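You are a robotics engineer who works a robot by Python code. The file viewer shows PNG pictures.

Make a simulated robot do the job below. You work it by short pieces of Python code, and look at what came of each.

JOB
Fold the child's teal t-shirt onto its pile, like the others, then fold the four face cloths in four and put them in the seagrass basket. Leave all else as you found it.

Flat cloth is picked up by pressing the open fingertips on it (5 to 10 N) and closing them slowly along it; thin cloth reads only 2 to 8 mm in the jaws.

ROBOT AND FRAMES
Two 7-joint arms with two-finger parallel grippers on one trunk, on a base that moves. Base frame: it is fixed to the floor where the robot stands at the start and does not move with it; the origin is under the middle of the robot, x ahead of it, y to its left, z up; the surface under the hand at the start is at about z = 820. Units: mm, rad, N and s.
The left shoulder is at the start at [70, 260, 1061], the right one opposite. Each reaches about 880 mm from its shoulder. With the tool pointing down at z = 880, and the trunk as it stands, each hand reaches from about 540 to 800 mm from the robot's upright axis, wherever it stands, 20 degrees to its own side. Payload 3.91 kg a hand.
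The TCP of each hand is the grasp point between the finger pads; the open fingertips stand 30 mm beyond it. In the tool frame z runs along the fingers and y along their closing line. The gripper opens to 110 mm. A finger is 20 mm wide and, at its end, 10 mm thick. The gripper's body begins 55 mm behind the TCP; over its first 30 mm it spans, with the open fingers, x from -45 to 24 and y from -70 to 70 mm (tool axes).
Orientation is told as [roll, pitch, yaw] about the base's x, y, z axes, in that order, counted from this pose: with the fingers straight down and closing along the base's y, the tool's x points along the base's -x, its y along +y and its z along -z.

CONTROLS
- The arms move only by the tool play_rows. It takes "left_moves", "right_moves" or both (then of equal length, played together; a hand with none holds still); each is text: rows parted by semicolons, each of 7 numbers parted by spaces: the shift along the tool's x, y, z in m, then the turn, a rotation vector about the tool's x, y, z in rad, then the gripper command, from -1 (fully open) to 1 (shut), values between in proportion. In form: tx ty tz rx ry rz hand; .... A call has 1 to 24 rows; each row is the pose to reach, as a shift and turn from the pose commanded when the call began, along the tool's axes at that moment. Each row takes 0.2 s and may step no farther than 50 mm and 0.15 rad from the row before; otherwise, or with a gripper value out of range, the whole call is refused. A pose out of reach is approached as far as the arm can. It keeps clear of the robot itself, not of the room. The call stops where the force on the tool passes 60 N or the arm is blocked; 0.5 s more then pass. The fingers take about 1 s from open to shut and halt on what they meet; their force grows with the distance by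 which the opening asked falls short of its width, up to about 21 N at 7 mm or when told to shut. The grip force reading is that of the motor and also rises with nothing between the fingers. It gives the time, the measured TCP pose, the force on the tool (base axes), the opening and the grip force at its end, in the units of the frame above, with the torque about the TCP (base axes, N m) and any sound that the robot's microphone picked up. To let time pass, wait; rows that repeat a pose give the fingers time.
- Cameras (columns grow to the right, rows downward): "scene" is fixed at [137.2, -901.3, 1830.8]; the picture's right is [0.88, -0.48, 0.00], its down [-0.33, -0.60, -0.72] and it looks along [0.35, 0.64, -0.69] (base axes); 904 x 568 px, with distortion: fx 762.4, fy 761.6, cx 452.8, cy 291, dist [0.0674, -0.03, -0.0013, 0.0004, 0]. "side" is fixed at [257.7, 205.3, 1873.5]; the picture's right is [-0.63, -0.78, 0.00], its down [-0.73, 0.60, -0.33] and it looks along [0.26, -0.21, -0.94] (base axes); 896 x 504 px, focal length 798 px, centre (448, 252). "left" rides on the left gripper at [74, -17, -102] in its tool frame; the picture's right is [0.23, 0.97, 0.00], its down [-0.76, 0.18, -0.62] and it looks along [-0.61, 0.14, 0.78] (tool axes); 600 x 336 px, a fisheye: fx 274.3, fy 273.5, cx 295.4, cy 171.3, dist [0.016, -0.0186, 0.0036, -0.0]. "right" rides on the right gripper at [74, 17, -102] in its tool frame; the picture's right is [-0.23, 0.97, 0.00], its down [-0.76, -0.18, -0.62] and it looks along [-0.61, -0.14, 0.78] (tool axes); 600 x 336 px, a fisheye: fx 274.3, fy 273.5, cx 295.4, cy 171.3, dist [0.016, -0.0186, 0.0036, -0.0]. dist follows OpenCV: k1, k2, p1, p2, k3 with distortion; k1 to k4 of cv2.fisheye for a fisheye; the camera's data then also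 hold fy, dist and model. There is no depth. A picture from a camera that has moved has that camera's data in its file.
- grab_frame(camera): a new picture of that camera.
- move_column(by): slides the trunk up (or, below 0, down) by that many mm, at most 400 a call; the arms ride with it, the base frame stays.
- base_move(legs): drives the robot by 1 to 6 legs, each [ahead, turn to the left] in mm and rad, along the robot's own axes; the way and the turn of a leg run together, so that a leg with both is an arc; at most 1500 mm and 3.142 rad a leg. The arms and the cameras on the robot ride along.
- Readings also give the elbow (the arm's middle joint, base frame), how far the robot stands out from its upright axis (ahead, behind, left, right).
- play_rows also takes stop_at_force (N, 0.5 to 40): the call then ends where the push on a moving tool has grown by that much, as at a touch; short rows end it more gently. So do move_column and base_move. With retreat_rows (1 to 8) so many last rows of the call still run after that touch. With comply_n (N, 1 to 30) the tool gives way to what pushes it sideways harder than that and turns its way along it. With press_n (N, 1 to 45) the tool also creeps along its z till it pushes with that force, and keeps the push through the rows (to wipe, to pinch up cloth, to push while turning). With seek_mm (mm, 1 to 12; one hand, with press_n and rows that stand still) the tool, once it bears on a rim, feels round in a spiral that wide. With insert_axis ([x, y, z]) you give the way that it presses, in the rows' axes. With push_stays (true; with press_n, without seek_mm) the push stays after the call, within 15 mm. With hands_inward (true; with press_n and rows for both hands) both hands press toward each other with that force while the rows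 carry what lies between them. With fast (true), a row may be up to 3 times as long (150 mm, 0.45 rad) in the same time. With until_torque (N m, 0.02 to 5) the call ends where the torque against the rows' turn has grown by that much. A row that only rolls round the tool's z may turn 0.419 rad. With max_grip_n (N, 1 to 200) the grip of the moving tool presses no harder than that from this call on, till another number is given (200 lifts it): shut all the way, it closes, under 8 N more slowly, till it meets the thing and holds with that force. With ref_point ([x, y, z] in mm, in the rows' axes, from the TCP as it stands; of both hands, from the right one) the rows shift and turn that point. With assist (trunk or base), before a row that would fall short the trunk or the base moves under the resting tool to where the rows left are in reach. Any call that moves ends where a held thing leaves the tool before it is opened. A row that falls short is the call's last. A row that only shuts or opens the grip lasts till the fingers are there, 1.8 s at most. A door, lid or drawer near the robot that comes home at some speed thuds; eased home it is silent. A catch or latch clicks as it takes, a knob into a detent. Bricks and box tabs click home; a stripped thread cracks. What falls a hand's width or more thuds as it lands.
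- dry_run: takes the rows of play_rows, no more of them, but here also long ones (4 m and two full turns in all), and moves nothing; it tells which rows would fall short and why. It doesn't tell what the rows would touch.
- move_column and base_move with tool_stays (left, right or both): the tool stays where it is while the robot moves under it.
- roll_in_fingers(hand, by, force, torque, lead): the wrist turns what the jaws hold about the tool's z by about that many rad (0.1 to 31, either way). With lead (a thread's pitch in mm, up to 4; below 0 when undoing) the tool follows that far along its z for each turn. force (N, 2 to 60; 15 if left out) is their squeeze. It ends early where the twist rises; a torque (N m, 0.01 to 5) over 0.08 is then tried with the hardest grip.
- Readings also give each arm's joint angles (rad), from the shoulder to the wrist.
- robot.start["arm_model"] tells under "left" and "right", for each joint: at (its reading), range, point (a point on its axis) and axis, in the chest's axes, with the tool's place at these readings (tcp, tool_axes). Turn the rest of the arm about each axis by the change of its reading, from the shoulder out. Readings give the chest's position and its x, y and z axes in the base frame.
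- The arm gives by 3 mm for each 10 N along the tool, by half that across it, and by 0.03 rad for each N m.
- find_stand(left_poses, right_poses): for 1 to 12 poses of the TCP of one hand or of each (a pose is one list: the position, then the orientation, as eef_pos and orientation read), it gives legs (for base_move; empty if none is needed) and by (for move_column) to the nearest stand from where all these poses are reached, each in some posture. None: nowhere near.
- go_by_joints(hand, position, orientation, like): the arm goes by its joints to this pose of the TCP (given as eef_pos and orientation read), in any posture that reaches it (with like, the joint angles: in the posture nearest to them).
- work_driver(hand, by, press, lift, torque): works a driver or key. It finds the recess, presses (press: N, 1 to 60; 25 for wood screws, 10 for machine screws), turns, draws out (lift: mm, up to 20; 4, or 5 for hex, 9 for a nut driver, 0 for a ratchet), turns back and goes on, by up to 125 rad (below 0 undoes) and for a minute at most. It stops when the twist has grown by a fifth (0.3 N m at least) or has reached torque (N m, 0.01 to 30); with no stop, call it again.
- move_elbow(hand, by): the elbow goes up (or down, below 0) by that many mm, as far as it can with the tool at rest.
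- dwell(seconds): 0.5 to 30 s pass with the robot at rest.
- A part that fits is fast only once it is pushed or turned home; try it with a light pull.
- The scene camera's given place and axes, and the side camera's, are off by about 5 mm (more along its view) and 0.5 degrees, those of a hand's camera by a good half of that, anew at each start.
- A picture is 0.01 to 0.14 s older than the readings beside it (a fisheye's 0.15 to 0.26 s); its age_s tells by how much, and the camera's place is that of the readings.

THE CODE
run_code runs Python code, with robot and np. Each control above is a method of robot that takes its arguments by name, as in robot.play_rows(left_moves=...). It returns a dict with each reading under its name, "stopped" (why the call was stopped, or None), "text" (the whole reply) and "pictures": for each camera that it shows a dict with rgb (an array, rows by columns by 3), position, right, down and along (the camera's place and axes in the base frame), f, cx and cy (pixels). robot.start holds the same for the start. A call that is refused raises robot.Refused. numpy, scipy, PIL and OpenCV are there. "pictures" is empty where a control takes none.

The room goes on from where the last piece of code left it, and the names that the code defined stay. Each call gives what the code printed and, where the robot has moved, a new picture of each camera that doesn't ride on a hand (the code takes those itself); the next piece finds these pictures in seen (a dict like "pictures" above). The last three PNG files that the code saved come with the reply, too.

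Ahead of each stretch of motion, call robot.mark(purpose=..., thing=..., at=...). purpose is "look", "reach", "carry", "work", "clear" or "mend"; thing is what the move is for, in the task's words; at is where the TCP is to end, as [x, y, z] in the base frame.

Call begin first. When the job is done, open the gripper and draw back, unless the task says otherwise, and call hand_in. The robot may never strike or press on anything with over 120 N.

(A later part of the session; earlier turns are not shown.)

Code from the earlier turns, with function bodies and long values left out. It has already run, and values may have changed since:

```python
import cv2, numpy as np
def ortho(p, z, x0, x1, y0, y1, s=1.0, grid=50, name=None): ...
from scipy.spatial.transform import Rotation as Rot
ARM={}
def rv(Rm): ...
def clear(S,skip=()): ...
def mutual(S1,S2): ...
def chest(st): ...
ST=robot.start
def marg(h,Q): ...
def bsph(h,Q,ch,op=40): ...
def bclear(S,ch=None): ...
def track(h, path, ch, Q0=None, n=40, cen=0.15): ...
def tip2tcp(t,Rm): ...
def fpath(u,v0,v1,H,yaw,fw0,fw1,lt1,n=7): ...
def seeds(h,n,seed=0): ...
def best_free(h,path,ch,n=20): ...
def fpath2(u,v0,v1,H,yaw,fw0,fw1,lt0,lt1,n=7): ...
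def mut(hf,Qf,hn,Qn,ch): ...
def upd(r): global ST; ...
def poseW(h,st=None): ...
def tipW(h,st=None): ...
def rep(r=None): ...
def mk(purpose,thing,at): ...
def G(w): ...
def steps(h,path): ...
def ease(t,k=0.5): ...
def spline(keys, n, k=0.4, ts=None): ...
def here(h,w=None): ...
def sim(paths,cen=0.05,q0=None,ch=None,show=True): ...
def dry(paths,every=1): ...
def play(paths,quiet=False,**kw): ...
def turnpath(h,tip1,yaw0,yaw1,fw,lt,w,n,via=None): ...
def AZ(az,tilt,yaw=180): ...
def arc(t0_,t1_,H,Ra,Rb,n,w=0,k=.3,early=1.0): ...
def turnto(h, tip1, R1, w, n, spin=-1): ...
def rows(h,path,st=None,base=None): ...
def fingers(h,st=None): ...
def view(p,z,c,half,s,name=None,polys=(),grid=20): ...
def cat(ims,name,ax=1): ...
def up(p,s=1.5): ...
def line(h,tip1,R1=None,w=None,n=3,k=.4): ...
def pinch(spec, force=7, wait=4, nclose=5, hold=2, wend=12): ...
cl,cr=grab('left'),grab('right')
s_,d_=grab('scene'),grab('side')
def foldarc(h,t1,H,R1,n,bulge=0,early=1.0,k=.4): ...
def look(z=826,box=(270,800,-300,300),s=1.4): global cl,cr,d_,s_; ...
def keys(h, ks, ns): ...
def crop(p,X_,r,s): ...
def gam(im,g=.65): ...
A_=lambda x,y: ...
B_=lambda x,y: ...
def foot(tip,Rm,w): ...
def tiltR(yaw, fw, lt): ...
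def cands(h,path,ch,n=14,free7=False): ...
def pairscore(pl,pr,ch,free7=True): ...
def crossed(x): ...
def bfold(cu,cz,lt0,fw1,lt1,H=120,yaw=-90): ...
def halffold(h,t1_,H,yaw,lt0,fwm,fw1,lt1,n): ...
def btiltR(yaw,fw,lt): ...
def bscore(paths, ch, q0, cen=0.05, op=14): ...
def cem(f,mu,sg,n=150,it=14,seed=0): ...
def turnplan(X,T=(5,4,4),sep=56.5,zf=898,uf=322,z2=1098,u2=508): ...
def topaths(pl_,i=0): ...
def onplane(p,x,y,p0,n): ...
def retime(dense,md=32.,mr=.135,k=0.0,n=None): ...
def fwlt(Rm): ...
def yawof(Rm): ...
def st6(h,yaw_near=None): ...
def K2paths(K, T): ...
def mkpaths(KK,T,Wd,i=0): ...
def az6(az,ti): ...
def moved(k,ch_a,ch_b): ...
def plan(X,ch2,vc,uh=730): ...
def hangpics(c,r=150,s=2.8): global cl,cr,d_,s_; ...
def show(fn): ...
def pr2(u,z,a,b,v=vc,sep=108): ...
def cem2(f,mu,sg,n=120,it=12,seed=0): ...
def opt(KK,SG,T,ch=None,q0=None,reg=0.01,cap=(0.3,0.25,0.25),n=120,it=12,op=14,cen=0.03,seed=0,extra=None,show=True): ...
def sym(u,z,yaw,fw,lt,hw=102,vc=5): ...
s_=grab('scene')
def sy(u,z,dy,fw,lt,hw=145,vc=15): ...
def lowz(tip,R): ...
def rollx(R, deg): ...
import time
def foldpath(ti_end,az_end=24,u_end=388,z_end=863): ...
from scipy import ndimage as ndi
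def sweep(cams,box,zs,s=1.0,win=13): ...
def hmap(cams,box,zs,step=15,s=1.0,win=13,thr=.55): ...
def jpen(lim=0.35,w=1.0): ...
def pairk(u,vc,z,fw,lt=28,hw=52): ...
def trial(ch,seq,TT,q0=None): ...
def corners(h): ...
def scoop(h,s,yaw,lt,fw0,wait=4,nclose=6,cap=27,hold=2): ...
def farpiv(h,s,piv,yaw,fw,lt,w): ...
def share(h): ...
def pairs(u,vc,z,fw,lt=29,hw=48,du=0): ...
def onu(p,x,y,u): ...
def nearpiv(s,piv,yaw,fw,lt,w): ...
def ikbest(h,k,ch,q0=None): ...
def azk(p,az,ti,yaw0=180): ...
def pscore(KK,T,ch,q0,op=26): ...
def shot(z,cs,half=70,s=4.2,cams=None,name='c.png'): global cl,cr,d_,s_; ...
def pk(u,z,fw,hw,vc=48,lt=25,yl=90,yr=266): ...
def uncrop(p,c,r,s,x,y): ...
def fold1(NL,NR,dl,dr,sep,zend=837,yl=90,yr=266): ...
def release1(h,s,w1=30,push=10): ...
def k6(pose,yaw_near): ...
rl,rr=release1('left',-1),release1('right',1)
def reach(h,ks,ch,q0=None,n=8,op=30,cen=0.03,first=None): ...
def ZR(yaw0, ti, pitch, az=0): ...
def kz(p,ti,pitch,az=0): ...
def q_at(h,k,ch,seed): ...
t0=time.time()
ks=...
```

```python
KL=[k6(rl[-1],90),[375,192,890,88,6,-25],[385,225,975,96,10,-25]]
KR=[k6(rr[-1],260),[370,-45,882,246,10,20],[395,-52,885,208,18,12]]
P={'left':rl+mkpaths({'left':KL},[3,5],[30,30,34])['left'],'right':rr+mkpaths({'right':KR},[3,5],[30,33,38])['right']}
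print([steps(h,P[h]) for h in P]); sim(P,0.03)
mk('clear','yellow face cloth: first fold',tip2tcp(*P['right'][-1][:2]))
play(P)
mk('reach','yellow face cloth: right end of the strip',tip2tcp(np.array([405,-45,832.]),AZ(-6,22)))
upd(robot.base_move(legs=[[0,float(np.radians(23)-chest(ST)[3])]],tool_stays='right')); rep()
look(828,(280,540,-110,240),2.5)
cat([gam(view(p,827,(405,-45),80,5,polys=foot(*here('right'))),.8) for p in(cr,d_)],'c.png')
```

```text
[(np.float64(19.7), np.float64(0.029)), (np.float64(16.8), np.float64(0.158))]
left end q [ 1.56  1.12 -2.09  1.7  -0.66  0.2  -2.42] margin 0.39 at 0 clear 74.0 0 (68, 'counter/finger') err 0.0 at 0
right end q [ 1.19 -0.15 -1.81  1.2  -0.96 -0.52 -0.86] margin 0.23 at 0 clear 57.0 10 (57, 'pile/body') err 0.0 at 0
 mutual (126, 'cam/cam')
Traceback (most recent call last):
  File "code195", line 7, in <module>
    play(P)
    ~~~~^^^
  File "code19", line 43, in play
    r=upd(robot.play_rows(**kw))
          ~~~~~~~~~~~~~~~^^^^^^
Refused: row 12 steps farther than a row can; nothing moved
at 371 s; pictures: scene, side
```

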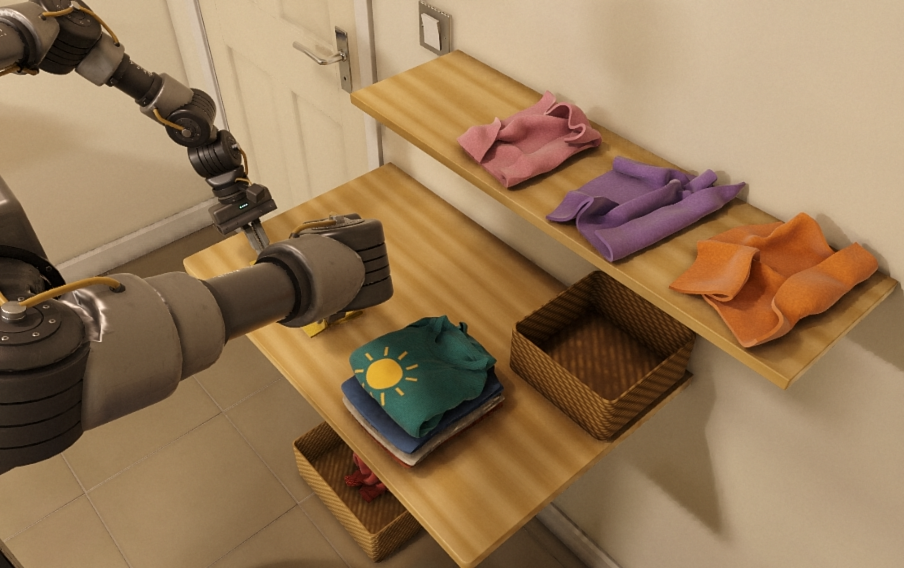

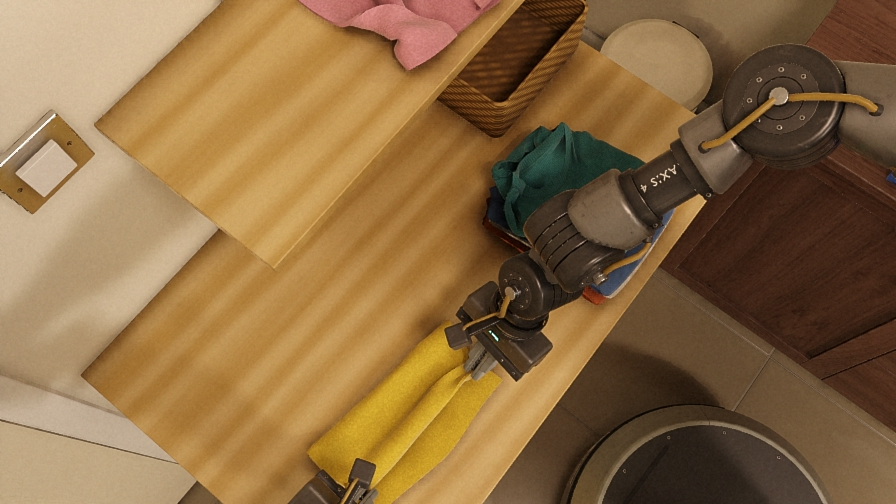

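```python
def auto(KK,T,Wd,pre=None,lim=(47,.143)):
    T=list(T)
    for _ in range(40):
        P=mkpaths(KK,T,Wd); bad=None; ts=np.cumsum(T)
        for h in P:
            k0=np.array(KK[h][0],float); Rz=tiltR(*k0[3:]); p=tip2tcp(k0[:3],Rz)
            for i,(t,Rm,w) in enumerate(P[h]):
                q=tip2tcp(t,Rm)
                if np.linalg.norm(q-p)>lim[0] or np.linalg.norm(rv(Rz.T@Rm))>lim[1]: bad=int(np.searchsorted(ts,i+1))
                p,Rz=q,Rm
        if bad is None: break
        T[bad]+=1
    return {h:(pre[h] if pre else [])+P[h] for h in P}
def check(P,minclear=8):
    ch=chest(ST); S={}; ok=True
    for h,path in P.items():
        Qs,M,Cl,E=track(h,[(tip2tcp(t,Rm),Rm) for t,Rm,w in path],ch,Q0=ST[h+'_joint angles'],cen=.03)
        S[h]=bsph(h,Qs[0],ch,max(14,max(w for _,_,w in path))); i=Cl[0].argmin(); jump=np.abs(np.diff(np.vstack([ST[h+'_joint angles'],Qs[0]]),axis=0)).max()
        print(' ',h,len(path),'rows',steps(h,path),'margin',M.min().round(2),'clear',i,clear(S[h][i]),'err',E.max().round(1),'jump',jump.round(2),'endq',Qs[0,-1].round(2))
        ok&=E.max()<2 and Cl.min()>minclear and jump<.5
    for h in ARM:
        if h not in S: S[h]=np.repeat(bsph(h,np.array(ST[h+'_joint angles'])[None],ch,40),len(path),0)
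    m=min(mutual(a,b) for a,b in zip(S['left'],S['right'])); print('  mutual',m); return ok and m[0]>12
def go(P,minclear=8,**kw):
    assert check(P,minclear),'check failed'
    n=len(next(iter(P.values())))
    if n<=24: return play(P,**kw)
    play({h:P[h][:n//2] for h in P},quiet=True,**kw); return play({h:P[h][n//2:] for h in P},**kw)
P=auto({'left':KL,'right':KR},[3,4],{'left':[30,30,34],'right':[30,33,38]},pre={'left':rl,'right':rr})
mk('clear','yellow face cloth: first fold',tip2tcp(*P['right'][-1][:2]))
go(P)
mk('reach','yellow face cloth: right end of the strip',tip2tcp(np.array([405,-45,832.]),AZ(-6,22)))
upd(robot.base_move(legs=[[0,float(np.radians(23)-chest(ST)[3])]],tool_stays='right')); rep()
look(828,(280,540,-110,240),2.5)
cat([gam(view(p,827,(405,-45),80,5,polys=foot(*here('right'))),.8) for p in(cr,d_)],'c.png')
```

```text
left 13 rows (np.float64(15.7), np.float64(0.028)) margin 0.39 clear 0 (68, 'counter/finger') err 0.0 jump 0.04 endq [ 1.56  1.12 -2.09  1.7  -0.67  0.2  -2.42]
  right 13 rows (np.float64(16.6), np.float64(0.126)) margin 0.23 clear 11 (57, 'pile/body') err 0.0 jump 0.1 endq [ 1.19 -0.15 -1.81  1.2  -0.96 -0.52 -0.86]
  mutual (126, 'cam/cam')
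t 374.9 stopped None chest [-125.7 -151.1 1379.3] -1.7
  left tip [384.8 224.9 974.6] z [ 0.16 -0.42 -0.9 ] y [-0.99 -0.13 -0.12] op 32.6 gf 0.0 F [1.3 0.3 0.6] q [ 1.57  1.12 -2.11  1.7  -0.66  0.19 -2.42] (203, 'shelf/cam')
  right tip [395.6 -52.2 884.7] z [ 0.31  0.2  -0.93] y [ 0.48 -0.88 -0.03] op 39.0 gf 0.0 F [ 0.  -0.4 -0.1] q [ 1.21 -0.16 -1.85  1.21 -0.94 -0.5  -0.83] (58, 'pile/body')
t 379.2 stopped None chest [-125.6 -151.2 1380.5] 23.1
  left tip [180.3 404.  974.8] z [ 0.32 -0.31 -0.89] y [-0.84 -0.53 -0.11] op 32.6 gf 0.0 F [0.5 1.  0.3] q [ 1.57  1.12 -2.12  1.7  -0.65  0.2  -2.41] (270, 'counter/finger')
  right tip [395.3 -51.3 884.6] z [ 0.3   0.19 -0.93] y [ 0.48 -0.88 -0.03] op 39.0 gf 0.1 F [ 0.  -0.3 -0.1] q [ 1.21  0.35 -1.82  1.69 -1.04 -0.71 -0.44] (58, 'pile/body')
at 379 s; pictures: scene, side, a.png, b.png, c.png
```

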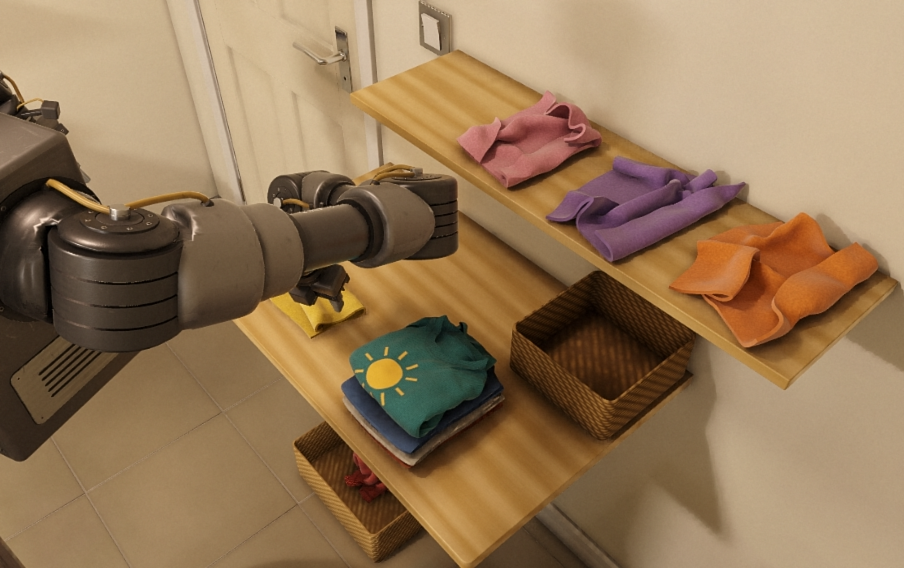

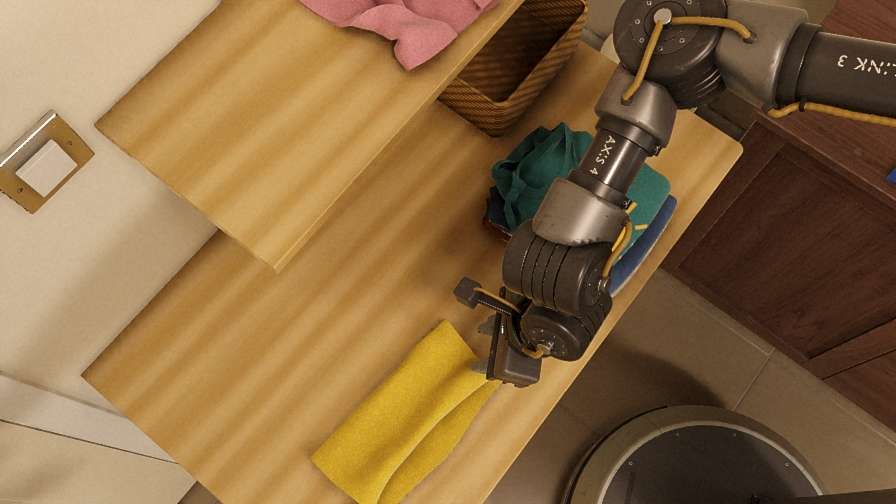

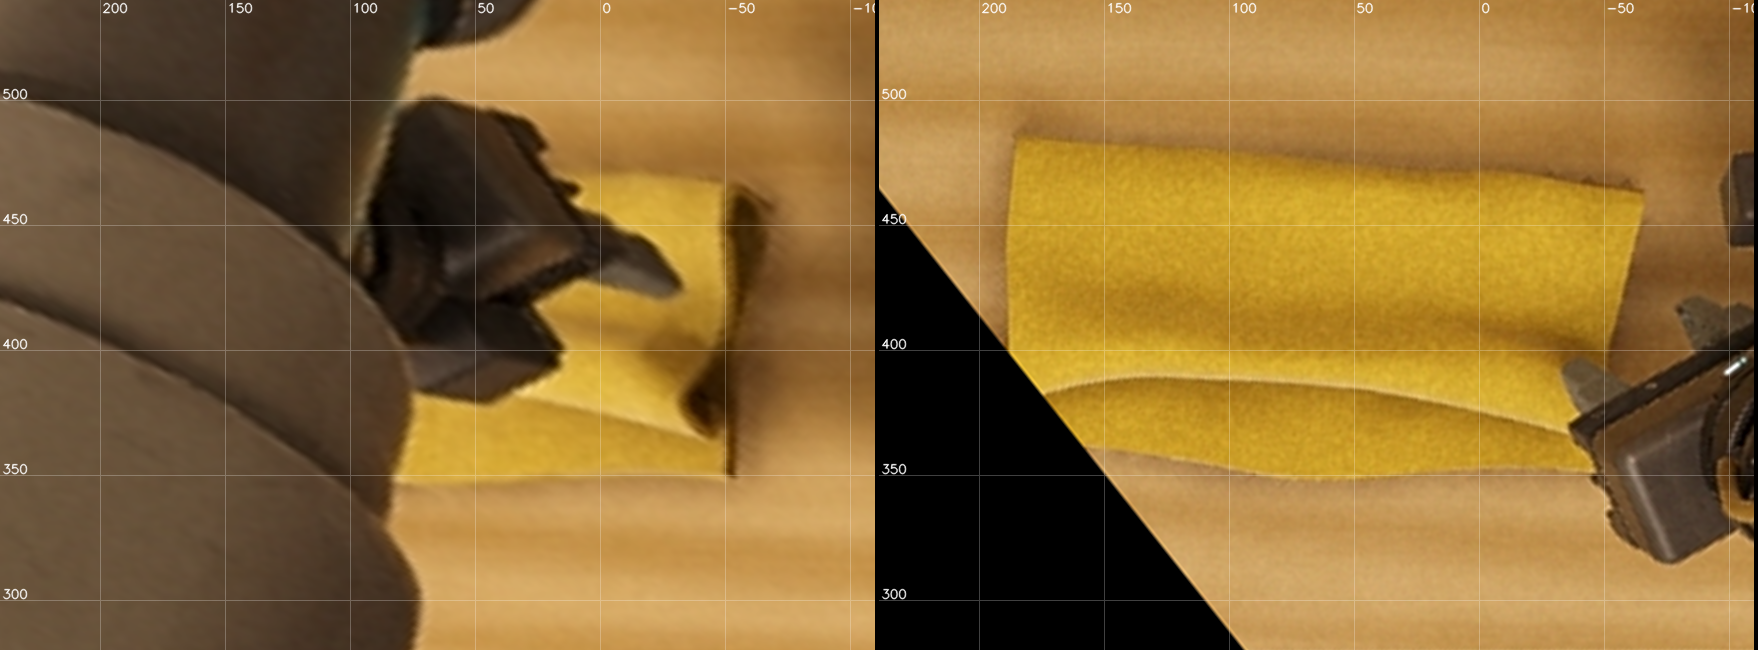

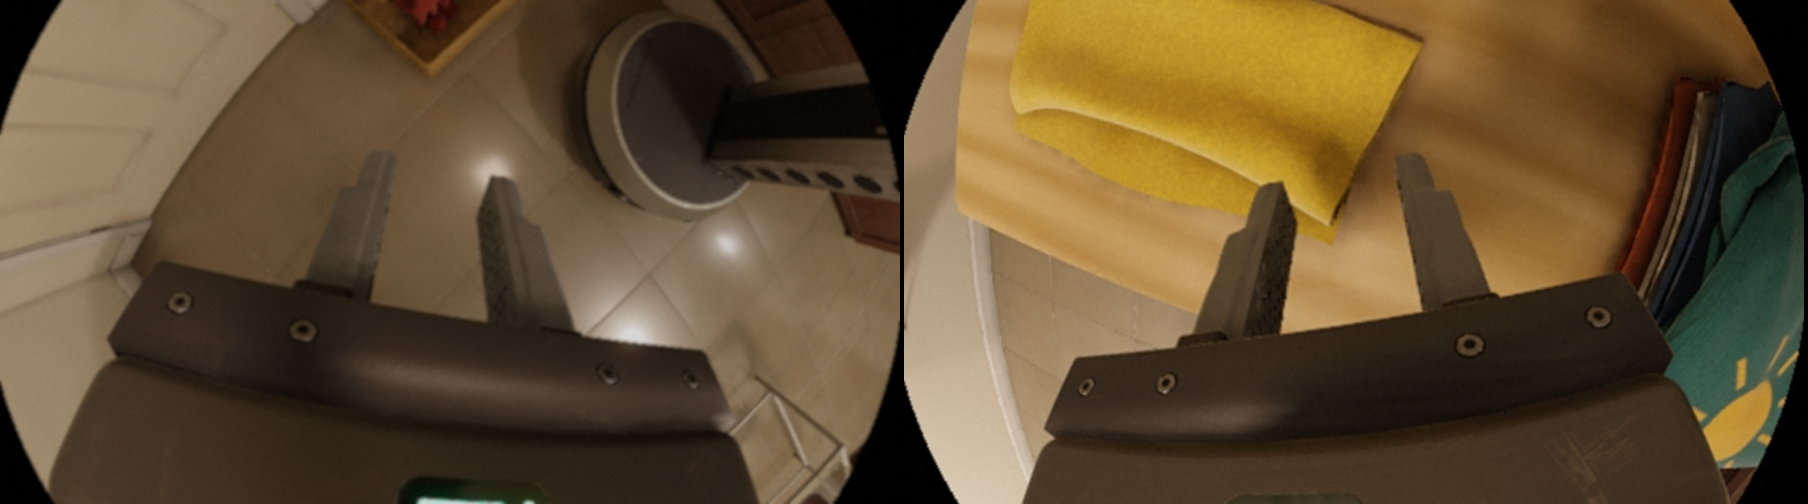

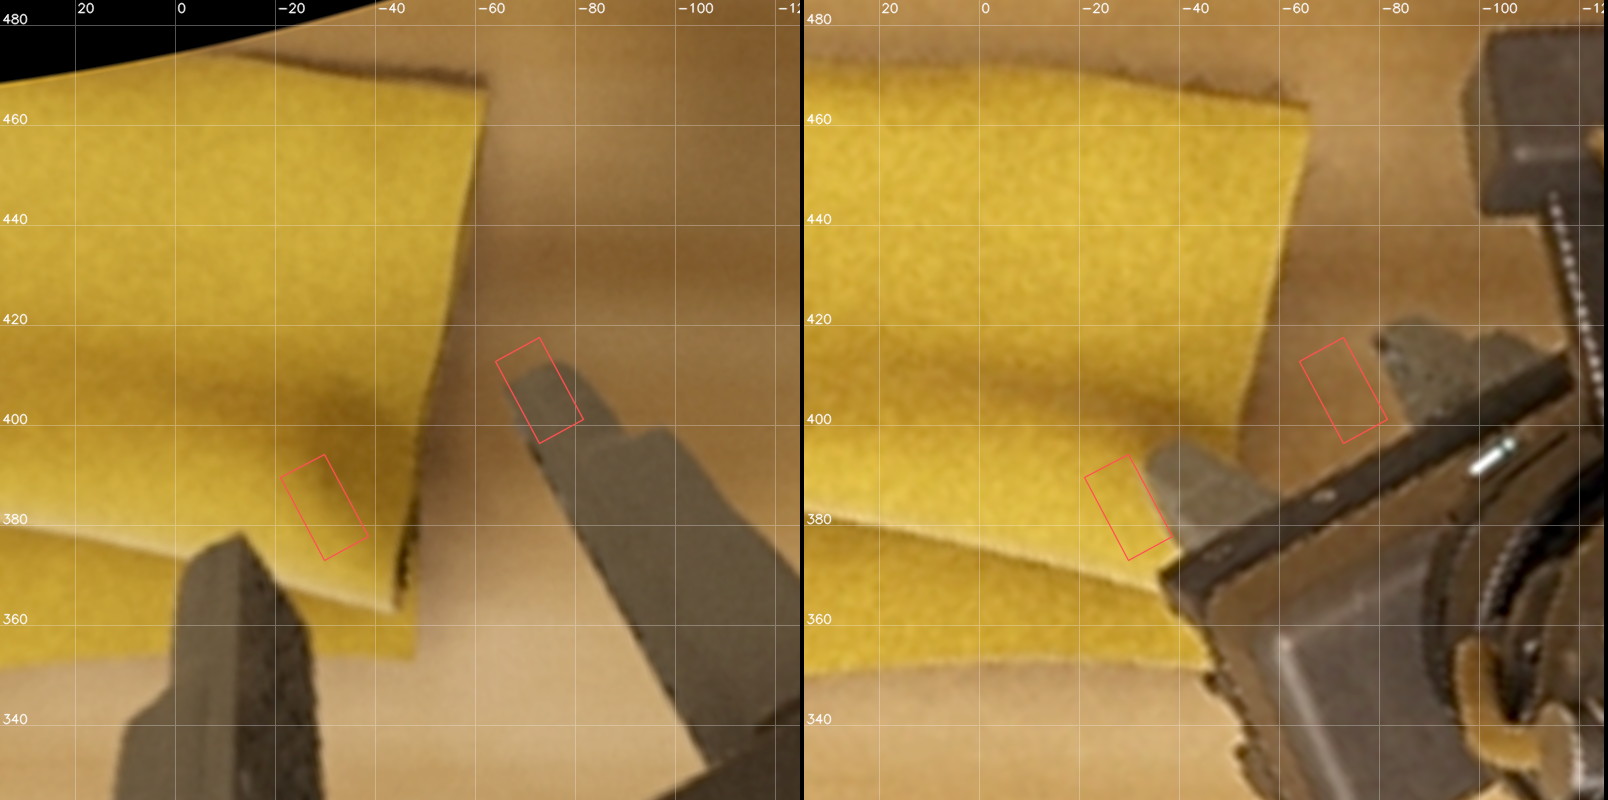

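```python
cat([gam(crop(s_,(400,-30,830),55,8)),gam(cv2.resize(cr['rgb'][20:190,50:370],None,fx=3.2,fy=3.2,interpolation=cv2.INTER_CUBIC))],'a.png')
cat([gam(ortho(p,z,335,425,-70,210,3.2,grid=20),.9) for z in(838,) for p in(cr,d_)],'b.png',0)
for v in(0,50,100,150):
    out=[]
    for p in(cr,d_):
        for z in(825,845):
            im=ortho(p,z,362,410,v-6,v+6,2,grid=0).astype(float).mean((1,2)); g=np.gradient(ndi.gaussian_filter1d(im,1)); out.append(410-g.argmin()/2)
    print(v,out)
```

```text
0 [np.float64(373.5), np.float64(379.0), np.float64(375.5), np.float64(373.5)]
50 [np.float64(382.0), np.float64(387.0), np.float64(385.0), np.float64(383.0)]
100 [np.float64(386.0), np.float64(390.0), np.float64(388.5), np.float64(386.5)]
150 [np.float64(387.5), np.float64(388.5), np.float64(388.0), np.float64(386.0)]
at 379 s; pictures: a.png, b.png
```

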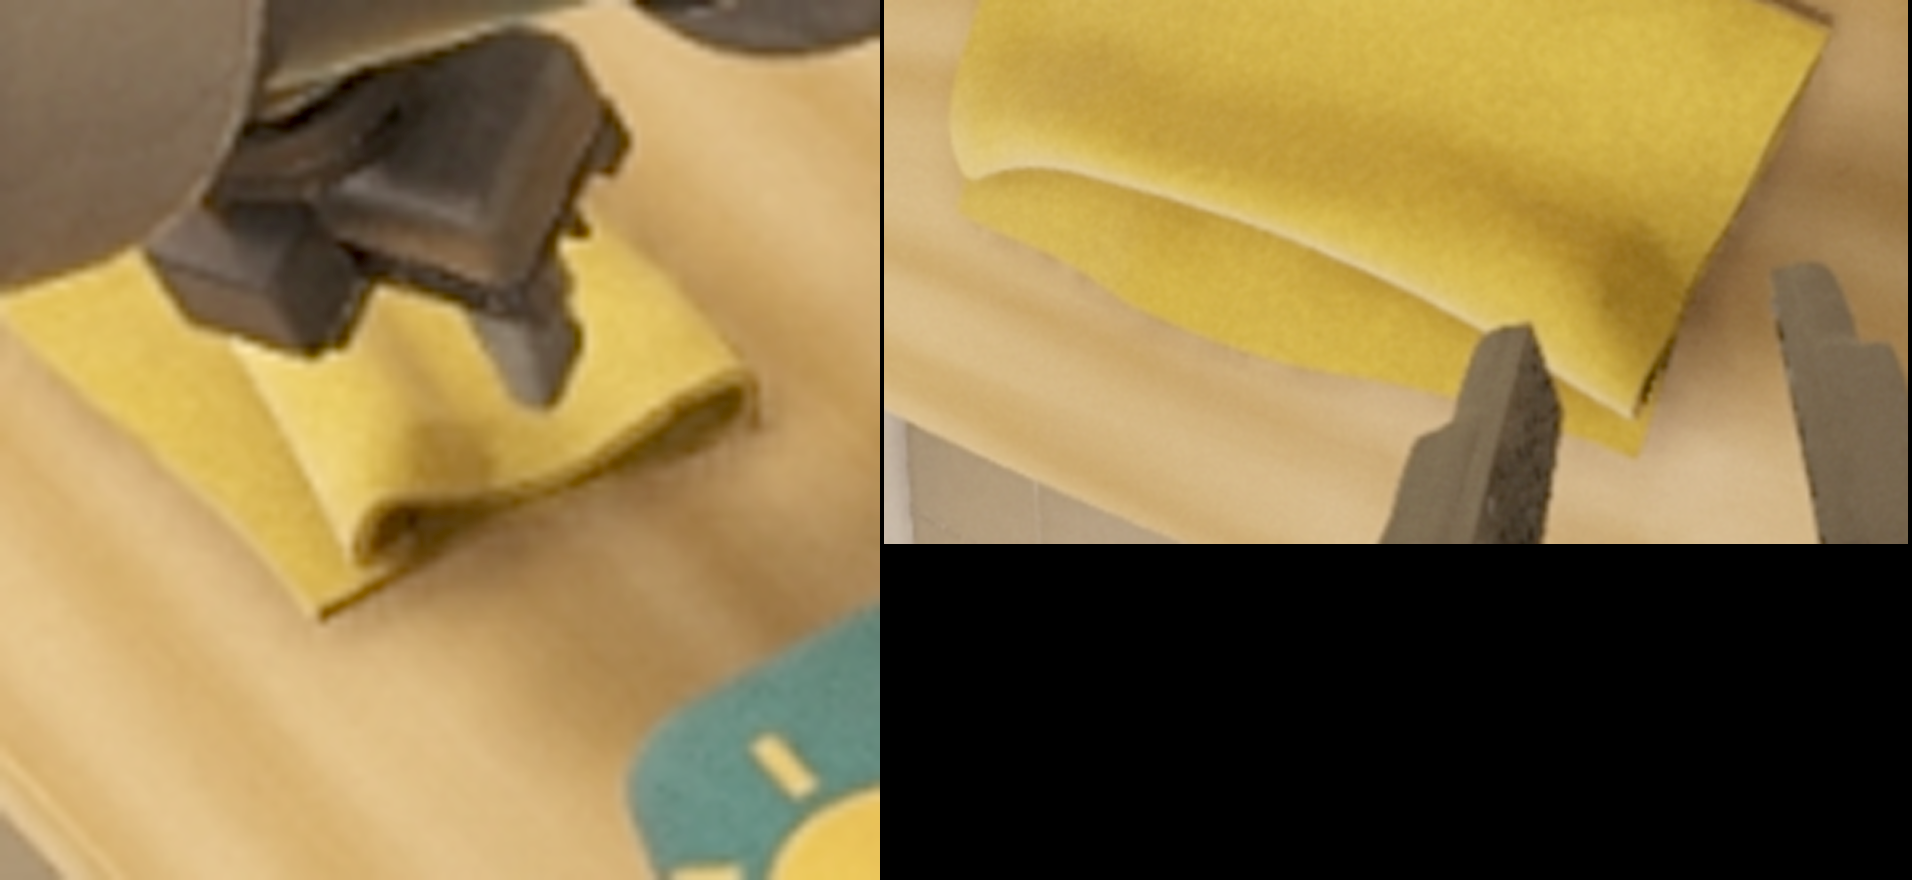

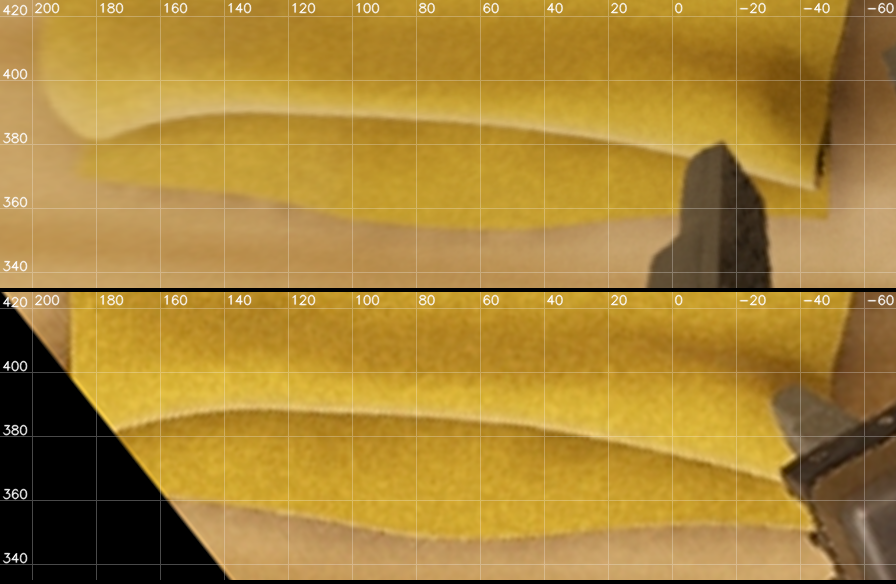

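```python
KK={'left':[st6('left',120),[350,210,905,98,6,-18],[397,157,862,90,1,-15],[397,155,831,90,1,-15]],'right':[st6('right',208),[388,-30,880,245,5,15],[385,-12,860,260,1,15],[385,-10,831,260,1,15]]}
P=auto(KK,[5,2,2],[36,36,36,36])
for h in P:
    t,Rm,w=P[h][-1]; P[h]+=[(t,Rm,20),(t,Rm,0),(t,Rm,0)]
mk('mend','yellow face cloth: rolled-under edge',tip2tcp(*P['right'][-1][:2]))
go(P)
P={h:line(h,tipW(h)+np.array([8,0,38]),None,0,3) for h in ARM}; go(P)
look(828,(280,540,-110,240),2.5)
```

```text
left 15 rows (np.float64(45.9), np.float64(0.068)) margin 0.29 clear 11 (67, 'counter/finger') err 0.0 jump 0.18 endq [ 1.26 -0.05 -2.27  0.62 -0.73  0.53 -2.58]
  right 15 rows (np.float64(16.6), np.float64(0.108)) margin 0.46 clear 0 (59, 'pile/body') err 0.0 jump 0.12 endq [ 1.22  0.25 -1.97  1.36 -0.76 -0.23 -1.51]
  mutual (36, 'cam/cam')
t 383.5 stopped None chest [-126.  -151.4 1380.5] 23.1
  left tip [397.6 154.3 832.2] z [ 0.02 -0.26 -0.96] y [-1.    0.   -0.02] op 8.7 gf 14.0 F [ 0.3 -0.1  1.8] q [ 1.27 -0.04 -2.3   0.64 -0.7   0.55 -2.56] (68, 'counter/finger')
  right tip [385.5 -10.2 832. ] z [ 0.02  0.26 -0.96] y [ 0.98 -0.17 -0.03] op 5.5 gf 15.2 F [0.8 0.4 0.9] q [ 1.21  0.25 -1.96  1.36 -0.76 -0.24 -1.52] (68, 'counter/finger')
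  left 3 rows (np.float64(15.2), np.float64(0.0)) margin 0.29 clear 0 (80, 'counter/finger') err 0.0 jump 0.04 endq [ 1.35 -0.01 -2.24  0.75 -0.76  0.52 -2.55]
  right 3 rows (np.float64(15.2), np.float64(0.0)) margin 0.62 clear 2 (83, 'shelf/w5') err 0.0 jump 0.03 endq [ 1.28  0.28 -1.92  1.44 -0.83 -0.23 -1.47]
  mutual (37, 'cam/cam')
t 384.6 stopped None chest [-125.8 -151.1 1380.5] 23.1
  left tip [405.2 154.6 869.2] z [ 0.02 -0.26 -0.96] y [-1.    0.   -0.02] op 6.2 gf 13.5 F [0.6 0.7 0.4] q [ 1.35 -0.01 -2.26  0.75 -0.74  0.52 -2.53] (106, 'counter/finger')
  right tip [393.1  -9.9 869.2] z [ 0.02  0.26 -0.96] y [ 0.98 -0.17 -0.03] op 4.9 gf 21.1 F [ 0.2  0.2 -0.3] q [ 1.28  0.28 -1.92  1.44 -0.83 -0.23 -1.47] (83, 'shelf/w5')
at 385 s; pictures: scene, side, a.png, b.png
```

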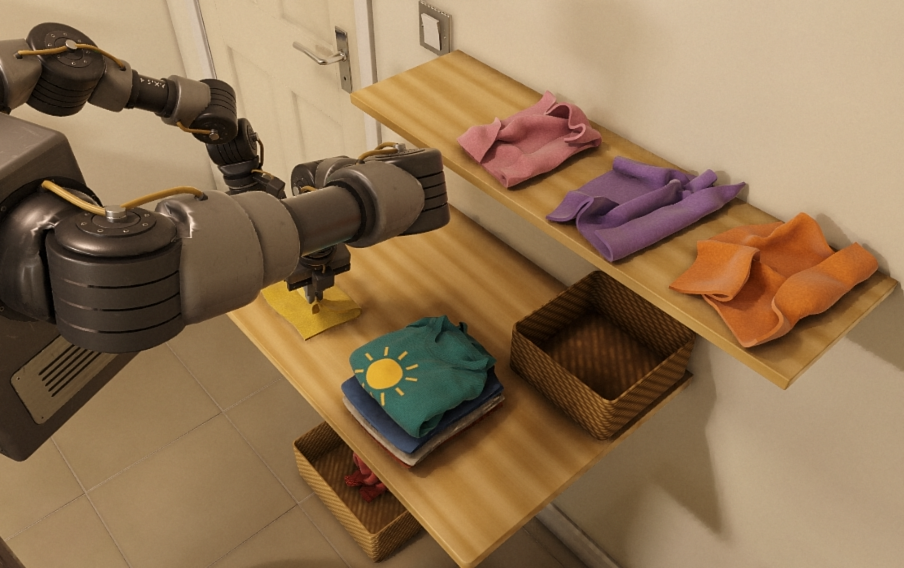

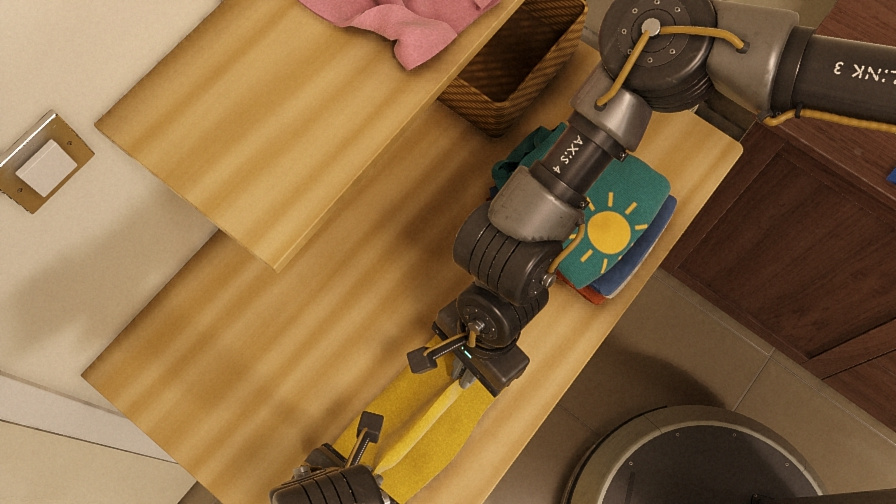

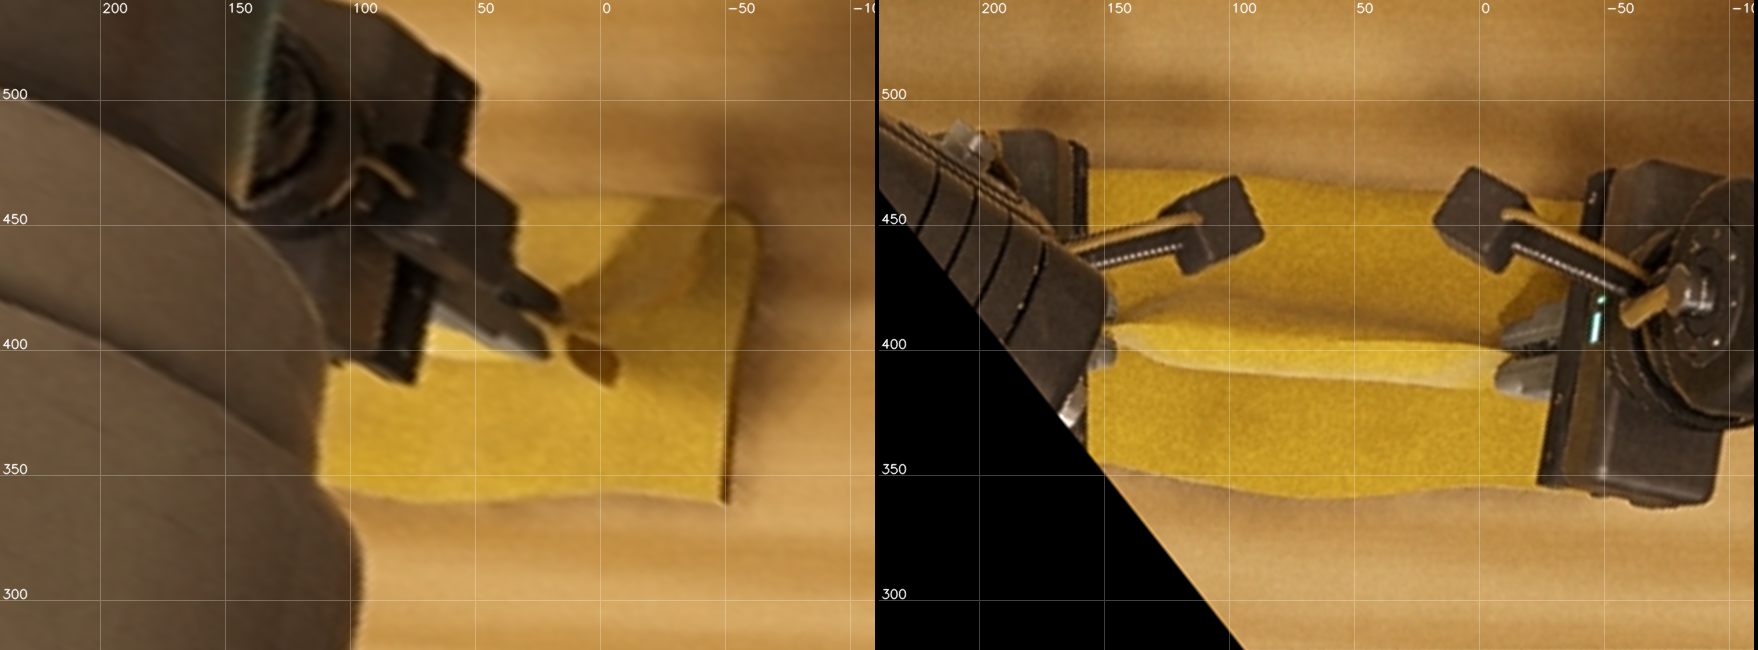

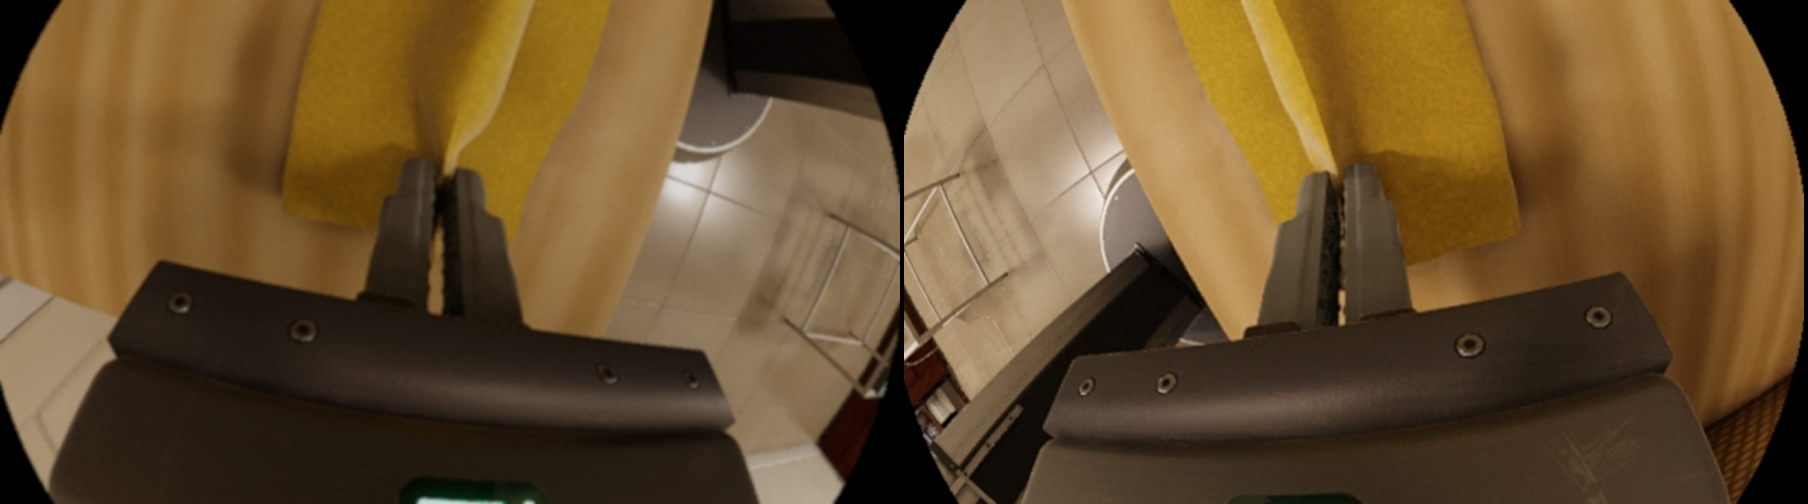

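```python
pre={h:[here(h,48)]*3 for h in ARM}
KK={'left':[st6('left',90),[395,185,905,92,3,-17],[350,290,985,105,8,-22]],'right':[st6('right',260),[392,-30,880,240,6,13],[400,-47,872,182,19,1]]}
P=auto(KK,[2,7],{'left':[48,44,36],'right':[48,44,40]},pre=pre)
mk('reach','yellow face cloth: right end of the strip',tip2tcp(*P['right'][-1][:2]))
go(P)
look(828,(280,540,-110,240),2.5)
cat([gam(view(p,827,(405,-45),80,5,polys=foot(*here('right'))),.8) for p in(cr,d_)],'c.png')
```

```text
left 15 rows (np.float64(16.5), np.float64(0.035)) margin 0.31 clear 2 (105, 'counter/finger') err 0.0 jump 0.08 endq [ 1.55  0.51 -2.05  1.24 -0.82  0.44 -2.44]
  right 15 rows (np.float64(9.3), np.float64(0.116)) margin 0.19 clear 10 (71, 'pile/body') err 0.0 jump 0.13 endq [ 1.18  0.19 -1.78  1.48 -1.28 -0.69  0.09]
  mutual (37, 'cam/cam')
t 389.2 stopped None chest [-125.4 -151.6 1380. ] 23.1
  left tip [349.8 288.9 985.4] z [ 0.14 -0.37 -0.92] y [-0.96 -0.27 -0.03] op 36.3 gf 0.1 F [1.  1.1 0.6] q [ 1.57  0.52 -2.08  1.26 -0.79  0.44 -2.41] (220, 'counter/finger')
  right tip [400.  -47.2 871.5] z [ 0.33  0.02 -0.95] y [ 0.04 -1.   -0.  ] op 41.7 gf 0.1 F [ 0.  -0.4  0.1] q [ 1.18  0.19 -1.78  1.49 -1.28 -0.69  0.08] (76, 'pile/body')
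at 389 s; pictures: scene, side, a.png, b.png, c.png
```

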